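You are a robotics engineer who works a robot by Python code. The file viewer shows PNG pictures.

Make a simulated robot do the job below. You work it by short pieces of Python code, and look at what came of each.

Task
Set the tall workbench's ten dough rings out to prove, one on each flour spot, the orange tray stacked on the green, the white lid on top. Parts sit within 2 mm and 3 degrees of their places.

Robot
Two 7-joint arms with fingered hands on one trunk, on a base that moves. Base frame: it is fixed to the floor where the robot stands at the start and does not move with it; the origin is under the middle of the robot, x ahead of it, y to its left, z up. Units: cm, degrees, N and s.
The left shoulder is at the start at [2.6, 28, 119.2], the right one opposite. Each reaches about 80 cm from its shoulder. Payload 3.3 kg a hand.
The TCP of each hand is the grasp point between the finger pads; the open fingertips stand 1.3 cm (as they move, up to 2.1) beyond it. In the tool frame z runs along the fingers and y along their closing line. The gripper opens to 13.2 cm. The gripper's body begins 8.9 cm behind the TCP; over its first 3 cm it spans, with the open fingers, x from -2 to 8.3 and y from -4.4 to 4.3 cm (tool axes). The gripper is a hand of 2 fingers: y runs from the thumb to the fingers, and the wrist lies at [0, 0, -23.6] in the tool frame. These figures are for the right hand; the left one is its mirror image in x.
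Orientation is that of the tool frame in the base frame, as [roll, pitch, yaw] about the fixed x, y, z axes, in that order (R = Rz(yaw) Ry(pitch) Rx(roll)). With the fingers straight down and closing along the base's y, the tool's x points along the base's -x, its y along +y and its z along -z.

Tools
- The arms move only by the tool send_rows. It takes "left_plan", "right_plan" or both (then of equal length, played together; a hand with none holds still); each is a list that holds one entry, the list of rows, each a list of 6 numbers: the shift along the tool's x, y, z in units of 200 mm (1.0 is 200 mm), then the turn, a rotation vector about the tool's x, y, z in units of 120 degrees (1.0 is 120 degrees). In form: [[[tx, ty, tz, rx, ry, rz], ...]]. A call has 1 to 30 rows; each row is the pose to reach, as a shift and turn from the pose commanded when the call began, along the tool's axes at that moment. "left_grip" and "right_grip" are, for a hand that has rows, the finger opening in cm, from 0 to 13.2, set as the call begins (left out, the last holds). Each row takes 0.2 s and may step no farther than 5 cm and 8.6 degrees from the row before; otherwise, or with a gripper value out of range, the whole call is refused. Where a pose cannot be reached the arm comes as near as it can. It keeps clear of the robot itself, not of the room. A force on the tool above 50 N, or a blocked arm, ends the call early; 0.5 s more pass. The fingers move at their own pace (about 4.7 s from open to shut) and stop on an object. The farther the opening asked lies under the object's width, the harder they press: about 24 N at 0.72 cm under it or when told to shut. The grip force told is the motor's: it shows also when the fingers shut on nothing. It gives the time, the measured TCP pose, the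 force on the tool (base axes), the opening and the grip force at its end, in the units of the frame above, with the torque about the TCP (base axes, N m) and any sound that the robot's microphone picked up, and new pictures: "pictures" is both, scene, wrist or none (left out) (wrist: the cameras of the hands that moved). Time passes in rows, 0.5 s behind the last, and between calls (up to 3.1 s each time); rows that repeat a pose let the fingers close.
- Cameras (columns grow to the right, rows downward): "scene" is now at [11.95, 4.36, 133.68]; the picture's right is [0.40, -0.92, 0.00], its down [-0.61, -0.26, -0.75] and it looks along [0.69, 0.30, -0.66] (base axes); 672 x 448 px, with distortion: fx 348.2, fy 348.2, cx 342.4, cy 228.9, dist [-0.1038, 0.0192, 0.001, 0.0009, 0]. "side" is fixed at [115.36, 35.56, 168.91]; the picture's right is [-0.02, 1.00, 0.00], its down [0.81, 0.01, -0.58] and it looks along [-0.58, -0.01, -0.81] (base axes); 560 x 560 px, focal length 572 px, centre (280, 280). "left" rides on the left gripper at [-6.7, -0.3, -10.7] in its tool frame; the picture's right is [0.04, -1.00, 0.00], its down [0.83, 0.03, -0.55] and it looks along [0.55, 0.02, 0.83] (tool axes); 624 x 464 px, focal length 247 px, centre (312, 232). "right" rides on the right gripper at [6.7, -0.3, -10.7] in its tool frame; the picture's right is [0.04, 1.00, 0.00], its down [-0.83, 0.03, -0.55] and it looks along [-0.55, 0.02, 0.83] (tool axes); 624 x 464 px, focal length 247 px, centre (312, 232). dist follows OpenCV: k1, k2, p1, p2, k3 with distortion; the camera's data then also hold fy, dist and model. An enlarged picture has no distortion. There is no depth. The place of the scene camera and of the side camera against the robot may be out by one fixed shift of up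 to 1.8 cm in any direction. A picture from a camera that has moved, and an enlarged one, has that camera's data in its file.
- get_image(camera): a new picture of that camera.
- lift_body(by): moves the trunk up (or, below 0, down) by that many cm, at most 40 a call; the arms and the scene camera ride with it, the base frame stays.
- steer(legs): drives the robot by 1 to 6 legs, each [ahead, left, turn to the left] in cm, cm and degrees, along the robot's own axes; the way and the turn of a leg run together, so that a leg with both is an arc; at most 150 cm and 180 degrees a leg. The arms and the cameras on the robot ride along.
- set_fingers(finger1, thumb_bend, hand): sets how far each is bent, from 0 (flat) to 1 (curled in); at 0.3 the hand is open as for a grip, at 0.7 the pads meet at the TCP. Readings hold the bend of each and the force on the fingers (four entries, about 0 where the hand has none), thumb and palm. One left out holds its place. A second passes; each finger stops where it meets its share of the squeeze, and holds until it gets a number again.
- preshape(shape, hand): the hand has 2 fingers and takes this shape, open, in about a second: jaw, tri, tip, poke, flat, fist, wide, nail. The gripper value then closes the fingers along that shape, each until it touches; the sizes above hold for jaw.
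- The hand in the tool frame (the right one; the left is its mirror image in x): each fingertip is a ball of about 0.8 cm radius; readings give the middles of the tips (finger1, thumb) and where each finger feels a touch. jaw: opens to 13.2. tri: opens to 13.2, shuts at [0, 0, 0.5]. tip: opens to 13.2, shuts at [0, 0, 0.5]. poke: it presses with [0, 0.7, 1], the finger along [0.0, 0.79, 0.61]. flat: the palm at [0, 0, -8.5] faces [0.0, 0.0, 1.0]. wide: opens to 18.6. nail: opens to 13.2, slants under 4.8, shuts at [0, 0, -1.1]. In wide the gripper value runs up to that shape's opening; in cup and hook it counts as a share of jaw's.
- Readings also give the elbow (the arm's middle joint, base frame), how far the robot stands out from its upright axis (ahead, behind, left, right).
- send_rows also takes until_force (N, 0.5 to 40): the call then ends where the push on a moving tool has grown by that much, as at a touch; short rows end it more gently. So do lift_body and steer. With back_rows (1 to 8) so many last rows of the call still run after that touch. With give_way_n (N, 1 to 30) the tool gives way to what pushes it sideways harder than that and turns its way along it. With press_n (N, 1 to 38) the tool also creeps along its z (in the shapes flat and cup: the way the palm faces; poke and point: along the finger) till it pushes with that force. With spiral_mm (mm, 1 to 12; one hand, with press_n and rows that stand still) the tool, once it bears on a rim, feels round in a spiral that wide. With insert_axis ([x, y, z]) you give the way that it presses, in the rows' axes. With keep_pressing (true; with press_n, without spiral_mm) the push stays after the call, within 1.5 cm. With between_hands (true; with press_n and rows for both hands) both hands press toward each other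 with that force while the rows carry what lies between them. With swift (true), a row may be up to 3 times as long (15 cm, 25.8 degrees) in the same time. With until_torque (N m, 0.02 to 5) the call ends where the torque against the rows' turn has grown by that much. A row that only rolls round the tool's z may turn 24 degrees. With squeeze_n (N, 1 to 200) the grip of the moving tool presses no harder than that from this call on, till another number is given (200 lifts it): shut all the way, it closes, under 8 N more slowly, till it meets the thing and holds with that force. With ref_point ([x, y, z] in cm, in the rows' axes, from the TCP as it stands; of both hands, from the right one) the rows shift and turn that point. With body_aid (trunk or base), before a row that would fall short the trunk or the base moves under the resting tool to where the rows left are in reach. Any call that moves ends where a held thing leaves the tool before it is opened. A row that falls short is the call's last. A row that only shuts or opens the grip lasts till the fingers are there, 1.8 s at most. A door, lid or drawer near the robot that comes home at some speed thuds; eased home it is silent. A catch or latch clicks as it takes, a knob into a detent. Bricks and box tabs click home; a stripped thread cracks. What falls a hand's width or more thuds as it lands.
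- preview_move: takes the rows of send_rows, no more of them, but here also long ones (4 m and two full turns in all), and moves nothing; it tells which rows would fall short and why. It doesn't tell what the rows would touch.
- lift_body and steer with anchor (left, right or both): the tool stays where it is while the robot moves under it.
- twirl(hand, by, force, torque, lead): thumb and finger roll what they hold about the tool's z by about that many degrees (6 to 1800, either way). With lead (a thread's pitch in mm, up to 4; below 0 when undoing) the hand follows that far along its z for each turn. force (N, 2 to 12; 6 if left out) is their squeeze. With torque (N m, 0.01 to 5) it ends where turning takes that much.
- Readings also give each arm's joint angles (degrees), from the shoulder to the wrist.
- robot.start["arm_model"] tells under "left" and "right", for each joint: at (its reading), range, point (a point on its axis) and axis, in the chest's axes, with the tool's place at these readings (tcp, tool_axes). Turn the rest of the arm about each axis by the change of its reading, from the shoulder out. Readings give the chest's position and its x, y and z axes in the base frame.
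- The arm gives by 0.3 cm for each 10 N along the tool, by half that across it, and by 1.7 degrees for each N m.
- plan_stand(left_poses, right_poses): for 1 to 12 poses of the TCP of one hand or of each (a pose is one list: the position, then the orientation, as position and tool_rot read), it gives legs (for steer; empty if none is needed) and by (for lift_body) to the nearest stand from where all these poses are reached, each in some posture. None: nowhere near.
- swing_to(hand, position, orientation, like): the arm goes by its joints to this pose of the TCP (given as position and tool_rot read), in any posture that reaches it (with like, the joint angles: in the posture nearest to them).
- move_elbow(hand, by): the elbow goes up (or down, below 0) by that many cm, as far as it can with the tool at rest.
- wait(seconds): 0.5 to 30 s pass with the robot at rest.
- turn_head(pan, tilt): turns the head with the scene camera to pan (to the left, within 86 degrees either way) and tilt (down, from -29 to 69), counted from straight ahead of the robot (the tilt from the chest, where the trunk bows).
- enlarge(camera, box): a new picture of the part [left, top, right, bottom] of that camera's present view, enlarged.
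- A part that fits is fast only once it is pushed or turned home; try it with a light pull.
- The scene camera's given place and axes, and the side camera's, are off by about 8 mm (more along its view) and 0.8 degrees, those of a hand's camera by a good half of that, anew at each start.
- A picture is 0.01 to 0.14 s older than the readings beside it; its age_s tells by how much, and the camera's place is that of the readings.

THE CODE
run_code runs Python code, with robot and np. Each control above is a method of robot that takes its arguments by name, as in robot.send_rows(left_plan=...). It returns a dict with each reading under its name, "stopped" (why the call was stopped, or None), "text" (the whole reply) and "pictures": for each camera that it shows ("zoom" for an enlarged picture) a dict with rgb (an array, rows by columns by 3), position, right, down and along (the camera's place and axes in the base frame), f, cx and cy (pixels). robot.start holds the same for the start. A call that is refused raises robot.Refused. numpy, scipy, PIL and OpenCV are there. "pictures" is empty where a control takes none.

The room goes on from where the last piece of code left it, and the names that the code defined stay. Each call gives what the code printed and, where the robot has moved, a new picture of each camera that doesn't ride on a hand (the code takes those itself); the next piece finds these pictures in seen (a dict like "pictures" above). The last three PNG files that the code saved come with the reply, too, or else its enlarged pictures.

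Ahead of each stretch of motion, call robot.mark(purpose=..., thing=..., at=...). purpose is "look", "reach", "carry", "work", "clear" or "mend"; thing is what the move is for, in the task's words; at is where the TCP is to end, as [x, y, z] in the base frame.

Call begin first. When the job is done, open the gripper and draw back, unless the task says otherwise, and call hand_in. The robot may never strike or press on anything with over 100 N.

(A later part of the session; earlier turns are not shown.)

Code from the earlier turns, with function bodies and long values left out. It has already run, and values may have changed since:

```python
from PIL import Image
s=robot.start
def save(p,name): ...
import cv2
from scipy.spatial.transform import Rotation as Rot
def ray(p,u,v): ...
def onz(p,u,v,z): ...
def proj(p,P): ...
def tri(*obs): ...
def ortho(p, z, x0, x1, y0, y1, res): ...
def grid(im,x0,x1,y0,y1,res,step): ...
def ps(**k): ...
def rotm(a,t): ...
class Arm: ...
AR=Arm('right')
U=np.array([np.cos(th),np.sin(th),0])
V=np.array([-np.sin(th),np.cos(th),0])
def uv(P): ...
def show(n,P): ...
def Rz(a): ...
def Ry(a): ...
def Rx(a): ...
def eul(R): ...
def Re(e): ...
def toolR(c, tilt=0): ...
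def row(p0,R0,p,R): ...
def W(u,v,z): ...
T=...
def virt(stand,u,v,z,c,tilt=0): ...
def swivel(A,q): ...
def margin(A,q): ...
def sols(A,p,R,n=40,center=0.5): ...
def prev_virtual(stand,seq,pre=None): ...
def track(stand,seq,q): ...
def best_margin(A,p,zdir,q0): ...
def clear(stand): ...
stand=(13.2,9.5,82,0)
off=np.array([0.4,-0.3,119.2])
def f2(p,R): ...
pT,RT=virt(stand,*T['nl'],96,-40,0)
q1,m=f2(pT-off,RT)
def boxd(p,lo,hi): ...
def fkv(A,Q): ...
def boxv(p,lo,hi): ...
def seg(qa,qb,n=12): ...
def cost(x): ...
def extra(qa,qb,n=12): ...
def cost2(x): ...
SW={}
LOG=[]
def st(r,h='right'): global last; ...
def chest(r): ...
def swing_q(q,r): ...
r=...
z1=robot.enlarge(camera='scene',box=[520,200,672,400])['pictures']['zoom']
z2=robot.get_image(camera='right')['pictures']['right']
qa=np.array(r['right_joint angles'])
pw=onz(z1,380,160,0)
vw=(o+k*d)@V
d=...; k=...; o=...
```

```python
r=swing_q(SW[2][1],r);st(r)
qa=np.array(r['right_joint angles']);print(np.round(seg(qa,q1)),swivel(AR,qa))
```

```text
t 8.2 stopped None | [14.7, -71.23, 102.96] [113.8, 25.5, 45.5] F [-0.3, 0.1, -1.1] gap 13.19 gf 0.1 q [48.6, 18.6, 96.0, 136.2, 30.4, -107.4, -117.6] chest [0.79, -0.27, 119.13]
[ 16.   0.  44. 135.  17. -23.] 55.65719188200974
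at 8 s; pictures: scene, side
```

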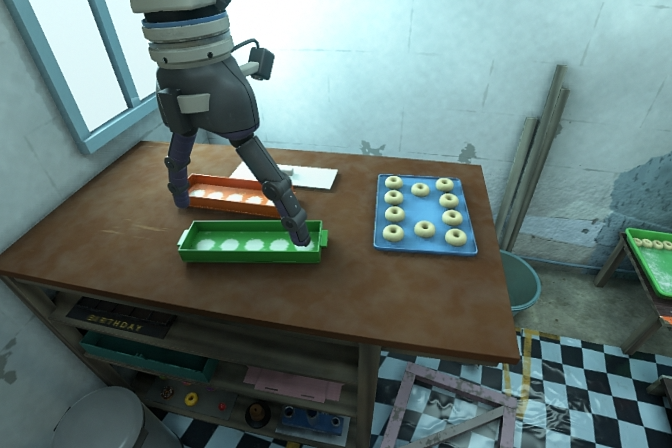

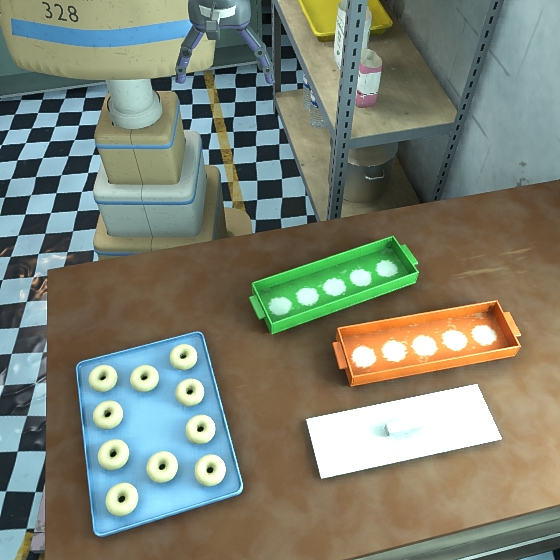

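```python
p0=np.array(r['right_position']);R0=Re(r['right_tool_rot'])
def pp(k,c,t,z=82.7):return [(k,89,c,t),(k,z,c,t),(k,89,c,t)]
start_=[('nl',96,-40,0)]
seqs=[start_+pp('nl',-40,0)+pp('g5',-24,0,83.5)+pp('nr',-40,0)+pp('g1',-24,0,83.5)+pp('nl',-40,0)+pp('g3',-24,0,83.5),
start_+pp('g1',-24,0,83.5)+pp('fr',-85,20)+pp('o5',-35,20,83.5)+pp('fl',-85,20)+pp('o1',-35,20,83.5),
start_+pp('o1',-35,20,83.5)+pp('o3',-2,20,83.5)+[('g3',90,10.6,20),('g3',87,10.6,20),('g3',94,10.6,20)]+pp('lid',-90,20,83.5)+[('g3',94,-79,20),('g3',90,-79,20)]]
for q in seqs:print(prev_virtual(stand,q,pre=[]))
```

```text
right hand would fall short: row 1, 2, 3, 4, 5, 6, 7, 8, 9, 10, 11, 12, 13, 14, 15, 16, 17, 18, 19 (row 1: joint 4 at its end (1 is at the shoulder); short by 15.7 cm and 86.0 degrees; another posture of the arm reaches the last pose; with body_aid the robot looks for a place from which the rows are in reach)
right hand would fall short: row 1, 2, 3, 4, 5, 14, 16 (row 1: joint 4 at its end (1 is at the shoulder); short by 15.7 cm and 86.0 degrees; another posture of the arm reaches the last pose; with body_aid the robot looks for a place from which the rows are in reach)
right hand would fall short: row 1, 2, 3, 4, 5, 6, 8, 9, 10, 11, 14, 15 (row 1: joint 4 at its end (1 is at the shoulder); short by 15.7 cm and 86.0 degrees; another posture of the arm reaches the last pose; with body_aid the robot looks for a place from which the rows are in reach)
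at 8 s; pictures: scene, side
```

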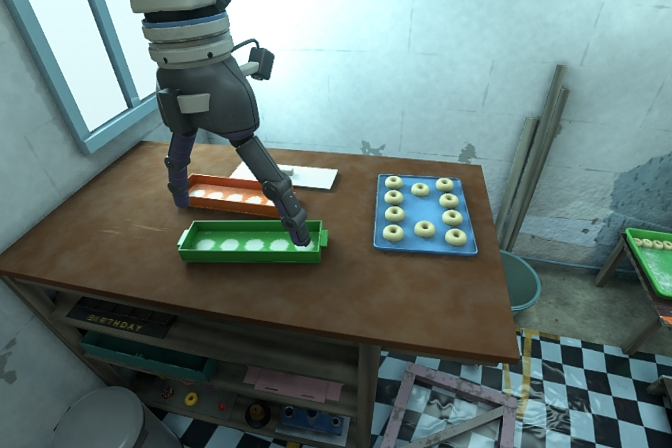

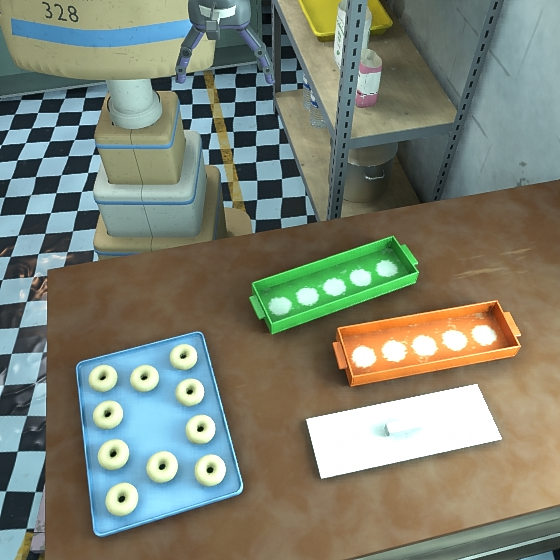

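```python
r=robot.swing_to(hand='right',position=list(pT),orientation=list(eul(RT)),like=list(map(float,q1)));st(r)
p0=np.array(r['right_position']);R0=Re(r['right_tool_rot'])
for q in seqs:print(prev_virtual(stand,q,pre=[]))
```

```text
t 10.9 stopped None | [0.71, -58.55, 96.04] [179.9, -0.3, -32.2] F [0.2, 0.9, 0.0] gap 13.19 gf 0.1 q [130.3, 40.4, 69.7, 124.4, 67.6, 18.9, -141.9] chest [0.76, -0.31, 119.1]
every row is in reach
every row is in reach
every row is in reach
at 11 s; pictures: scene, side
```

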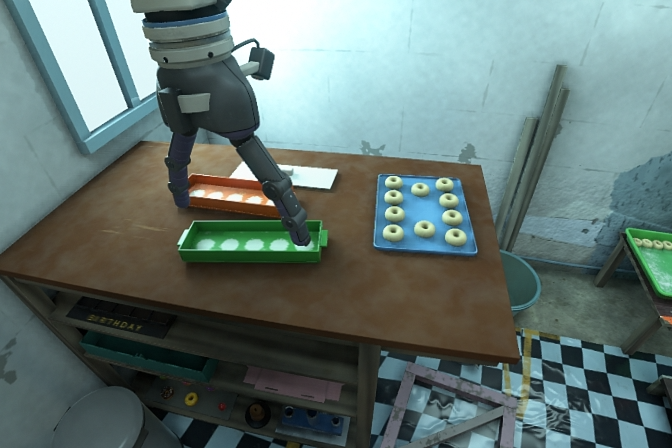

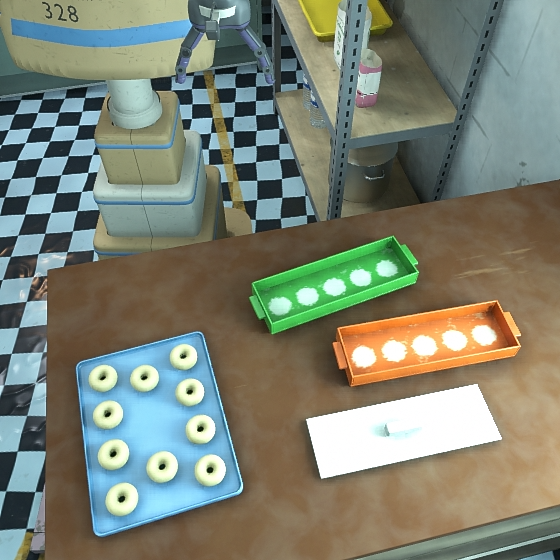

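```python
def zoom(cam,box):return robot.enlarge(camera=cam,box=[float(b) for b in box])['pictures']['zoom']
def zat(cam,pic,P,w):
    u_,v_=proj(pic,P)[0];H,Wd=pic['rgb'].shape[:2];h=w*H/Wd
    l=np.clip(u_-w/2,0,Wd-w);t=np.clip(v_-h/2,0,H-h)
    return zoom(cam,[round(l),round(t),round(l+w),round(t+h)])
REF={}
for n,b in dict(gR=[243,252,337,346],gL=[332,218,426,312],oR=[326,305,420,399],oL=[432,285,526,379],lR=[295,395,389,489],lL=[415,370,509,464],lM=[357,382,451,476],gM=[288,238,382,332],oM=[378,295,472,389],
               b1=[70,335,164,429],b2=[140,325,234,419],b3=[80,430,174,524],b4=[140,405,234,499]).items():REF[n]=zoom('side',b)
def mont(ps,name,nc=2):
    ims=[np.asarray(p['rgb'] if isinstance(p,dict) else p).astype(np.uint8) for p in ps]
    H=max(i.shape[0] for i in ims);Wd=max(i.shape[1] for i in ims)
    ims=[np.pad(i,((0,H-i.shape[0]),(0,Wd-i.shape[1]),(0,0))) for i in ims]
    while len(ims)%nc:ims.append(np.zeros_like(ims[0]))
    Image.fromarray(np.vstack([np.hstack(ims[i:i+nc]) for i in range(0,len(ims),nc)])).save(name)
mont([REF[k] for k in('gR','gL','oR','oL')],'a.png')
mont([REF[k] for k in('lR','lL','lM','b2')],'b.png')
for n,b in dict(sgL=[170,200,282,275],sgR=[235,200,347,275],sl=[245,145,357,220],sb=[370,185,482,260]).items():REF[n]=zoom('scene',b)
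mont([REF[k] for k in('sgL','sgR','sl','sb')],'c.png')
```

```text
at 11 s; pictures: a.png, b.png, c.png
```

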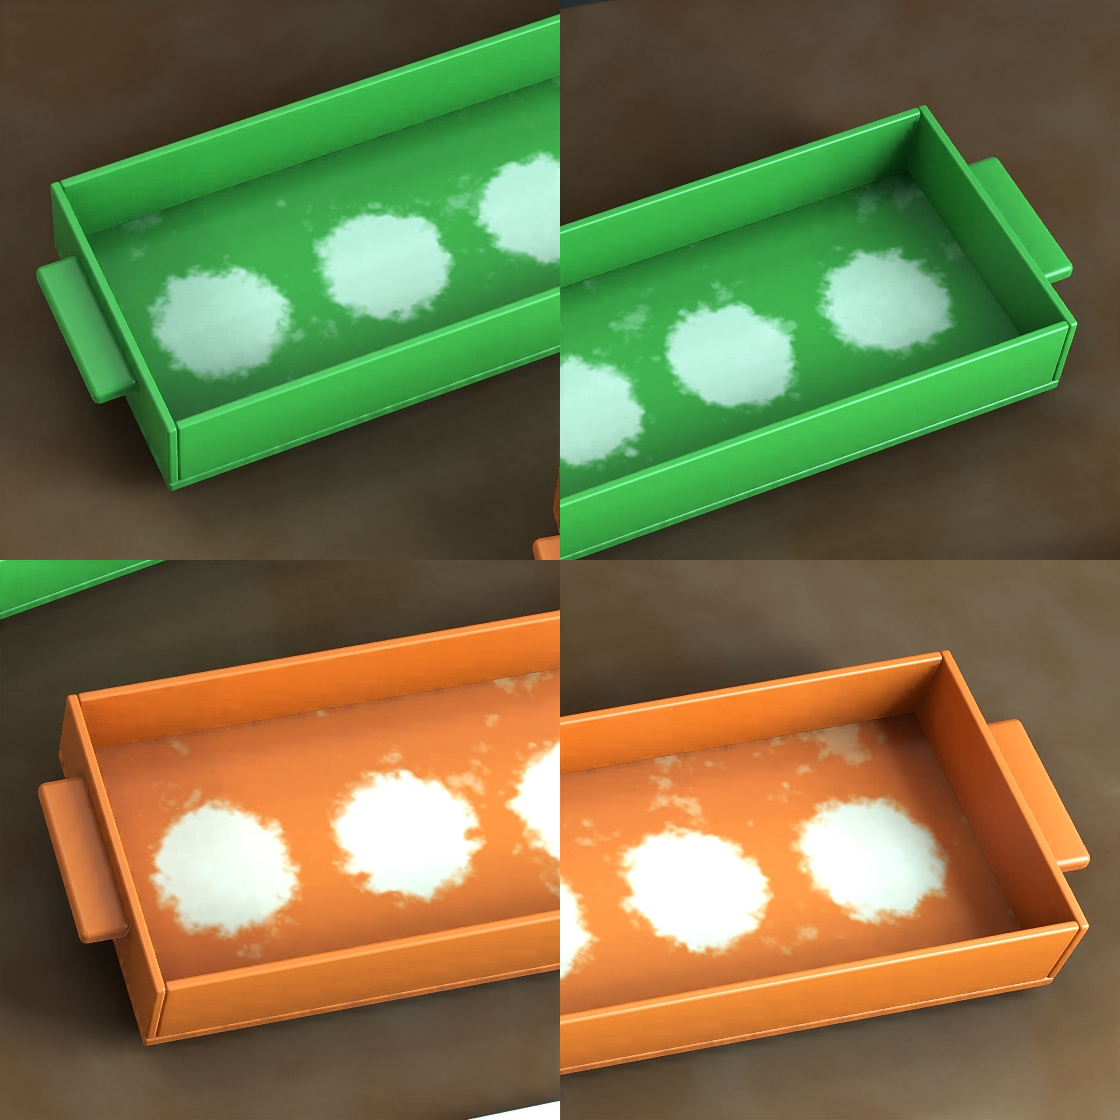

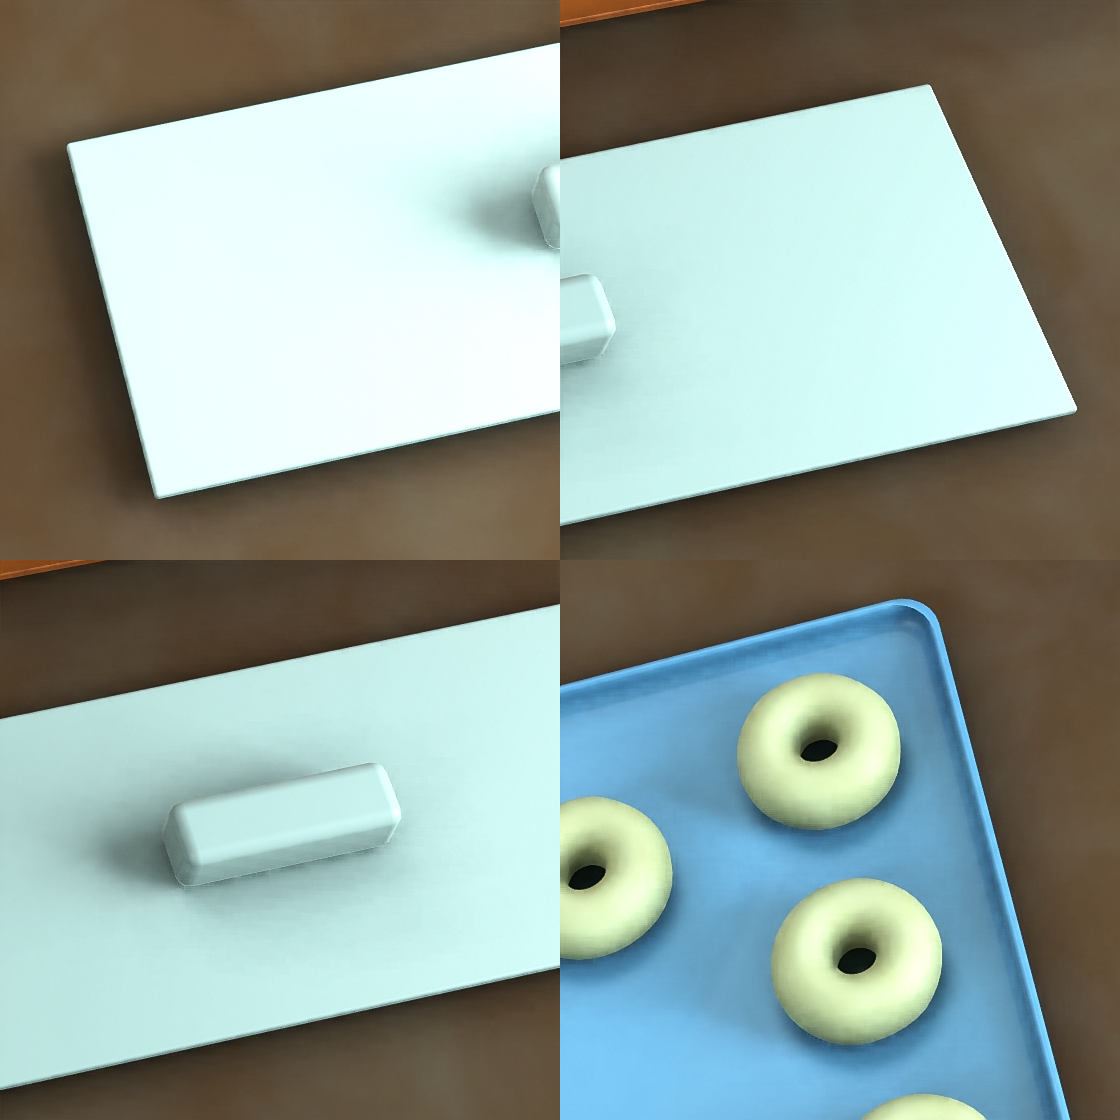

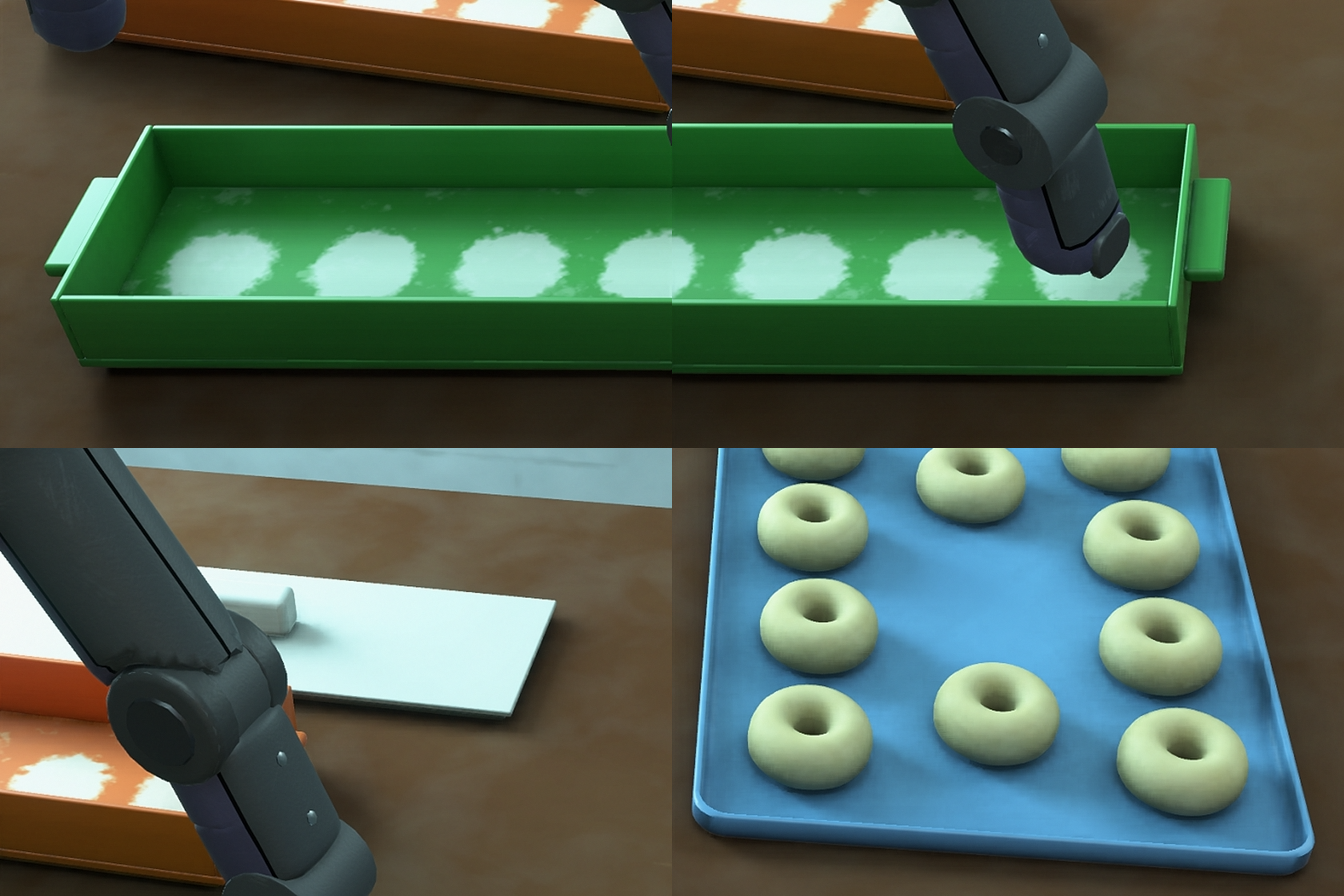

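```python
from scipy.spatial.transform import Slerp
def curve(pts,rad):
    pts=[np.array(p,float) for p in pts];out=[pts[0]]
    if np.isscalar(rad):rad=[rad]*(len(pts)-2)
    for i in range(1,len(pts)-1):
        a,b,c=pts[i-1],pts[i],pts[i+1];la=np.linalg.norm(a-b);lc=np.linalg.norm(c-b)
        ra,rc=(rad[i-1],rad[i-1]) if np.isscalar(rad[i-1]) else rad[i-1]
        ra=min(ra,la*(1 if i==1 else .5));rc=min(rc,lc*(1 if i==len(pts)-2 else .5))
        A=b+(a-b)/la*ra;C=b+(c-b)/lc*rc
        for t in np.linspace(0,1,20):out.append((1-t)**2*A+2*t*(1-t)*b+t*t*C)
    out.append(pts[-1]);out=np.array(out)
    d=np.r_[0,np.cumsum(np.linalg.norm(np.diff(out,axis=0),axis=1)+1e-9)]
    S=np.linspace(0,d[-1],300);return S,np.stack([np.interp(S,d,out[:,k]) for k in range(3)],1)
def path(pts,Ra,Rb,rad=3,vmax=20,acc=30,wmax=38,turn=(0,0),vend=None):
    # turn: path length at start/end over which the orientation is held
    S,C=curve(pts,rad);L=S[-1];ds=S[1]-S[0]
    rv=Rot.from_matrix(Ra.T@Rb).as_rotvec();ang=np.degrees(np.linalg.norm(rv))
    f=np.clip((S-turn[0])/max(L-turn[0]-turn[1],1e-6),0,1)
    df=np.gradient(f,ds)*ang
    d1=np.gradient(C,ds,axis=0);k=np.linalg.norm(np.gradient(d1,ds,axis=0),axis=1)
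    v=np.minimum(np.minimum(vmax,wmax/np.maximum(df,1e-6)),np.sqrt(1.5*acc/np.maximum(k,1e-6)));v[0]=v[-1]=0
    for i in range(1,len(S)):v[i]=min(v[i],np.sqrt(v[i-1]**2+2*acc*ds))
    for i in range(len(S)-2,-1,-1):v[i]=min(v[i],np.sqrt(v[i+1]**2+2*(vend or acc)*ds))
    t=np.r_[0,np.cumsum(2*ds/(v[1:]+v[:-1]))];n=max(1,int(np.ceil(t[-1]/0.2)))
    ss=np.interp(np.arange(1,n+1)/n*t[-1],t,S)
    return [(np.array([np.interp(x,S,C[:,k]) for k in range(3)]),Ra@Rot.from_rotvec(rv*np.interp(x,S,f)).as_matrix()) for x in ss]
def pose(r,h='right'):return np.array(r[h+'_position'],float),Re(r[h+'_tool_rot'])
pL,RL=pose(r,'left')
rowsL=[row(pL,RL,*a) for a in path([pL,[27.5,7,111.3]],RL,RL)]
print(len(rowsL),robot.preview_move(left_plan=[rowsL])['text'])
robot.mark(purpose='clear',thing='idle left hand, away from the shelf',at=[27.5,7,111.3])
r=robot.send_rows(left_plan=[rowsL]);st(r,'left');print(r['left_elbow'],r['right_elbow'],r['stands out'])
```

```text
9 every row is in reach
left fingertips at the last pose, as now bent (base frame): [[27.3, 14.5, 110.9], [27.3, -0.4, 110.9]]
t 13.9 stopped None | [27.24, 6.92, 111.34] [-180.0, -0.2, -179.9] F [0.1, 0.0, 0.7] gap 13.2 gf 0.1 q [145.1, 6.9, -98.8, 108.7, -67.1, 49.3, -71.9] chest [0.76, -0.29, 119.16]
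[20.38, 28.94, 142.29] [17.64, -48.71, 132.81] [36.4, 28.0, 34.4, 66.0]
at 14 s; pictures: scene, side
```

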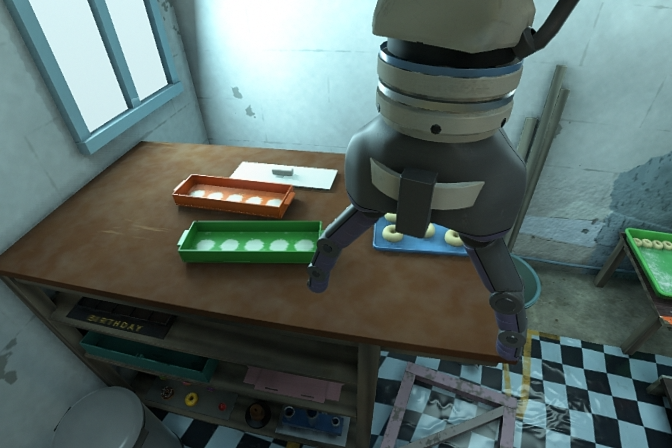

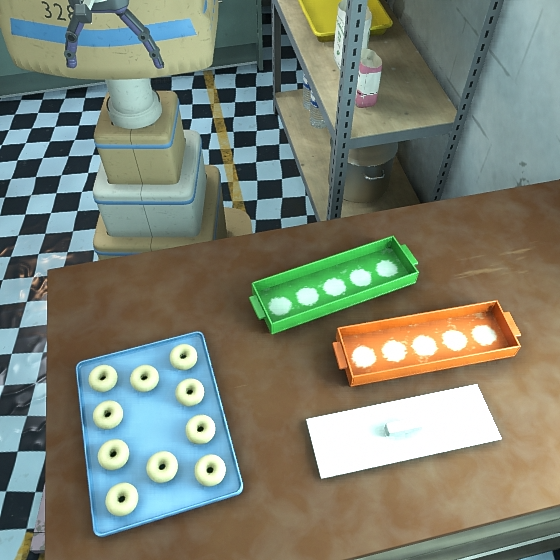

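```python
for n,b in dict(s2gL=[170,200,282,275],s2o=[165,150,305,243],s2l=[230,140,342,215]).items():REF[n]=zoom('scene',b)
robot.mark(purpose='reach',thing='dough ring',at=list(map(float,W(*T['nl'],96))))
r=robot.steer(legs=[[8.75,0.45,94.4]]);st(r);print(r['robot x, y, heading'],r['stands out'])
pr=robot.get_image(camera='right')['pictures']['right'];pl=robot.get_image(camera='left')['pictures']['left'];mont([pl,pr],'w.png')
```

```text
t 18.3 stopped None | [63.19, 12.34, 95.86] [179.8, -0.2, 63.3] F [-0.2, -0.3, -0.1] gap 13.19 gf 0.1 q [130.3, 40.5, 69.8, 124.6, 67.5, 18.8, -142.0] chest [5.15, 6.86, 119.18]
[4.92, 6.29, 95.3] [36.3, 29.4, 34.4, 66.1]
at 18 s; pictures: scene, side, w.png
```

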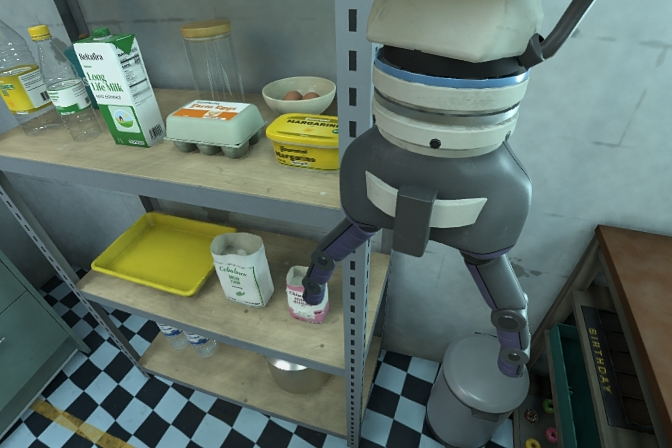

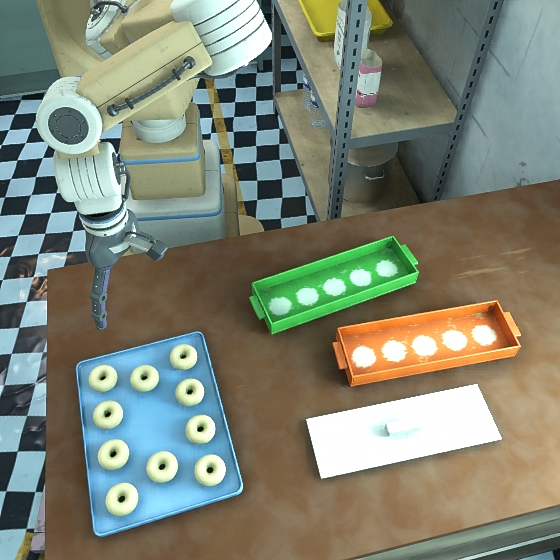

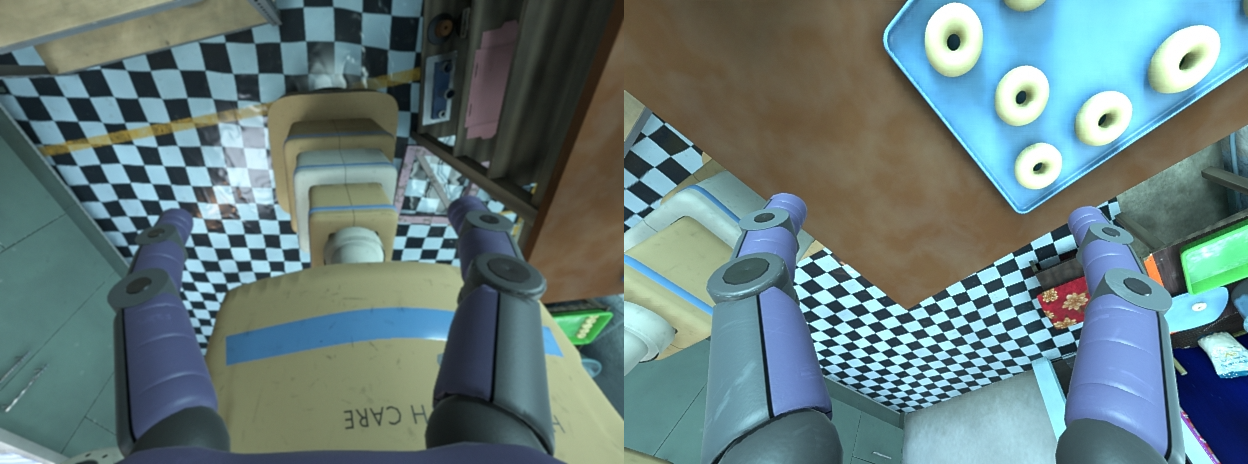

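```python
VIEWS=[]
VIEWS.append(dict(r=LOG[-1],pics=[pr,zoom('right',[280,0,460,134]),zoom('right',[365,75,525,194]),zoom('right',[490,10,620,107])],tag='pre'))
zl=zoom('left',[250,20,520,230])
a=(-20,70,-30,70,0.15)
im=ortho(zl,0,*a)
def dr(im,P,col):
    pts=np.array([[(a[3]-p[1])/a[4],(a[1]-p[0])/a[4]] for p in P]).astype(np.int32);cv2.polylines(im,[pts],True,col,1)
def foot(x,y,h):
    P=[]
    for k,(sx,sy) in enumerate([(1,1),(-1,1),(-1,-1),(1,-1)]):
        for t in np.linspace(0,90,8)+90*k:P.append(np.array([x,y,0])+Rz(h)@np.array([sx*16+9.3*np.cos(np.radians(t)),sy*16+9.3*np.sin(np.radians(t)),0]))
    return P
dr(im,foot(*r['robot x, y, heading']),(0,255,0));dr(im,foot(10.85,12.1,94.4),(255,0,0))
mont([zl,grid(im,*a,20)],'w.png')
for px in [(330,40),(398,95),(414,166),(480,118),(561,60)]:print(onz(pr,*px,81.5))
```

```text
[68.08 19.44 81.5 ]
[72.16 13.32 81.5 ]
[72.15  6.21 81.5 ]
[78.74  8.27 81.5 ]
[85.25 10.24 81.5 ]
at 18 s; pictures: w.png
```

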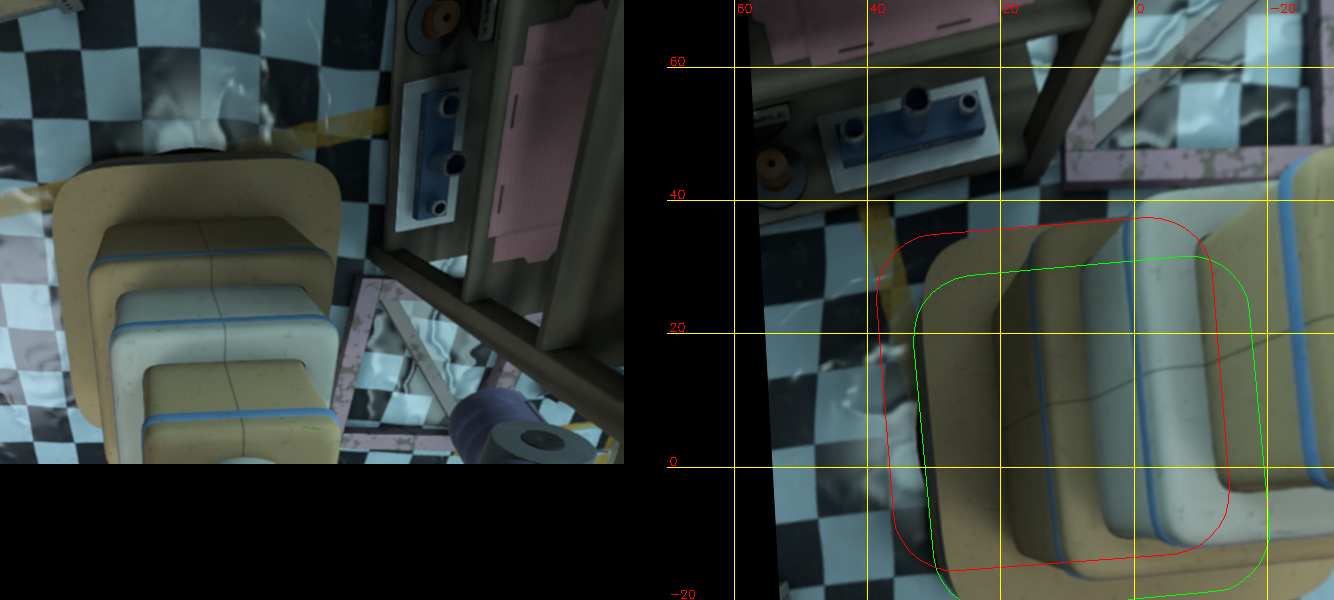

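```python
x,y,h=r['robot x, y, heading']
d=Rz(-h)@np.array([10.6-x,12.9-y,0]);print(d)
r=robot.steer(legs=[[float(d[0]),float(d[1]),0]]);st(r);print(r['robot x, y, heading'],r['stands out'])
robot.mark(purpose='look',thing='trays and dough rings',at=list(map(float,r['right_position'])))
r=robot.turn_head(pan=-65,tilt=44);st(r)
pr=robot.get_image(camera='right')['pictures']['right'];pl=robot.get_image(camera='left')['pictures']['left'];mont([pl,pr],'w.png')
```

```text
[ 6.06 -6.27  0.  ]
t 20.0 stopped None | [68.45, 19.19, 95.98] [179.8, -0.2, 63.5] F [-0.2, 0.1, 0.5] gap 13.19 gf 0.1 q [130.3, 40.5, 69.7, 124.7, 67.6, 18.8, -142.1] chest [10.56, 13.49, 119.18]
[10.76, 13.12, 95.7] [36.3, 29.9, 34.5, 66.0]
t 22.0 stopped None | [68.5, 19.22, 95.94] [179.8, -0.1, 63.5] F [0.9, 0.2, 0.7] gap 13.19 gf 0.1 q [130.3, 40.4, 69.8, 124.6, 67.5, 18.8, -142.0] chest [10.6, 13.51, 119.18]
at 22 s; pictures: scene, side, w.png
```

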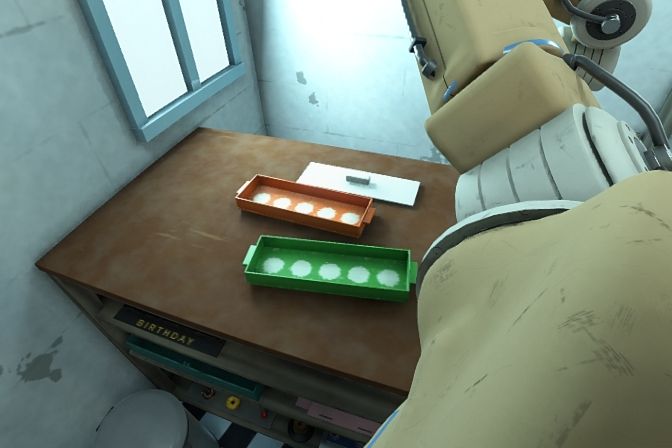

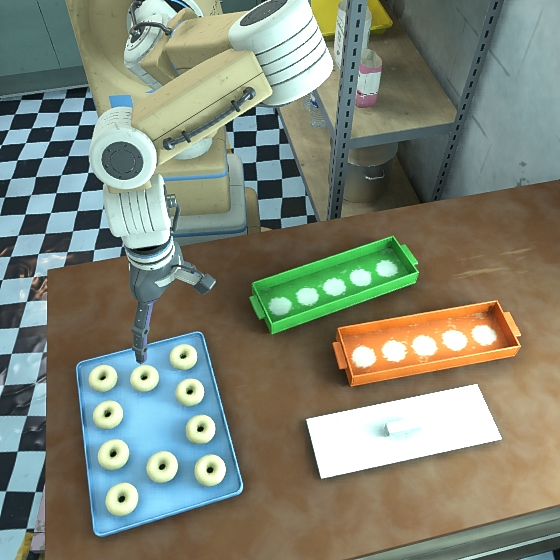

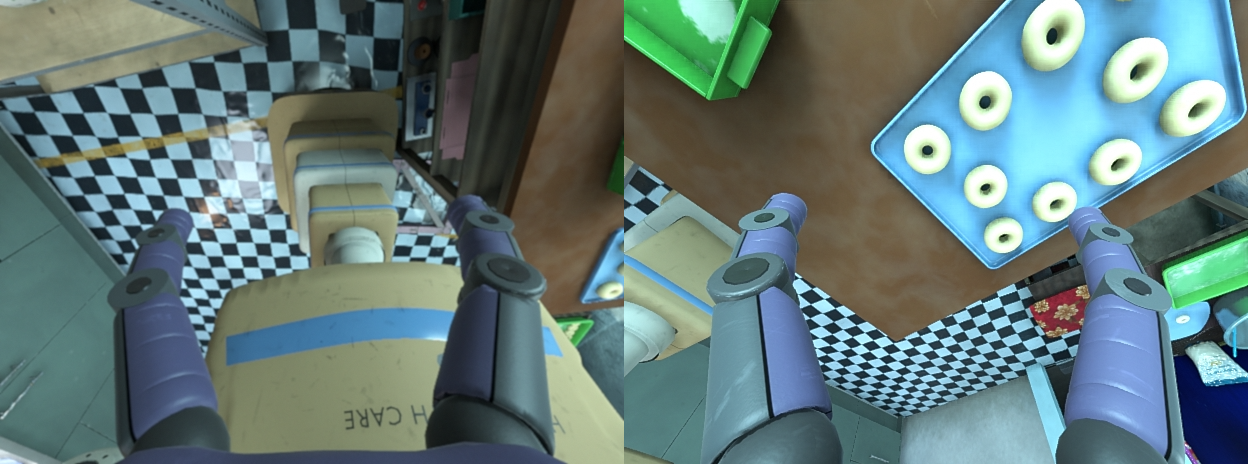

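```python
v=dict(r=LOG[-1],tag='v1',pics=[pr,zoom('right',[260,100,420,219]),zoom('right',[310,0,490,134]),zoom('right',[345,135,525,269]),zoom('right',[460,25,620,144]),zoom('right',[0,0,170,126]),zoom('right',[110,175,214,252]),zoom('right',[420,190,524,267])])
VIEWS.append(v)
mont(v['pics'][1:3]+v['pics'][5:8]+[zoom('side',[95,280,189,374])],'a.png',3)
for n,b in dict(s3gL=[235,222,347,297],s3gR=[315,235,427,310],s3oL=[228,160,340,235],s3oR=[280,170,392,245],s3l=[295,140,430,230]).items():REF[n]=zoom('scene',b)
mont([REF[k] for k in('s3gL','s3gR','s3oR','s3l')],'c.png')
```

```text
at 22 s; pictures: a.png, c.png
```

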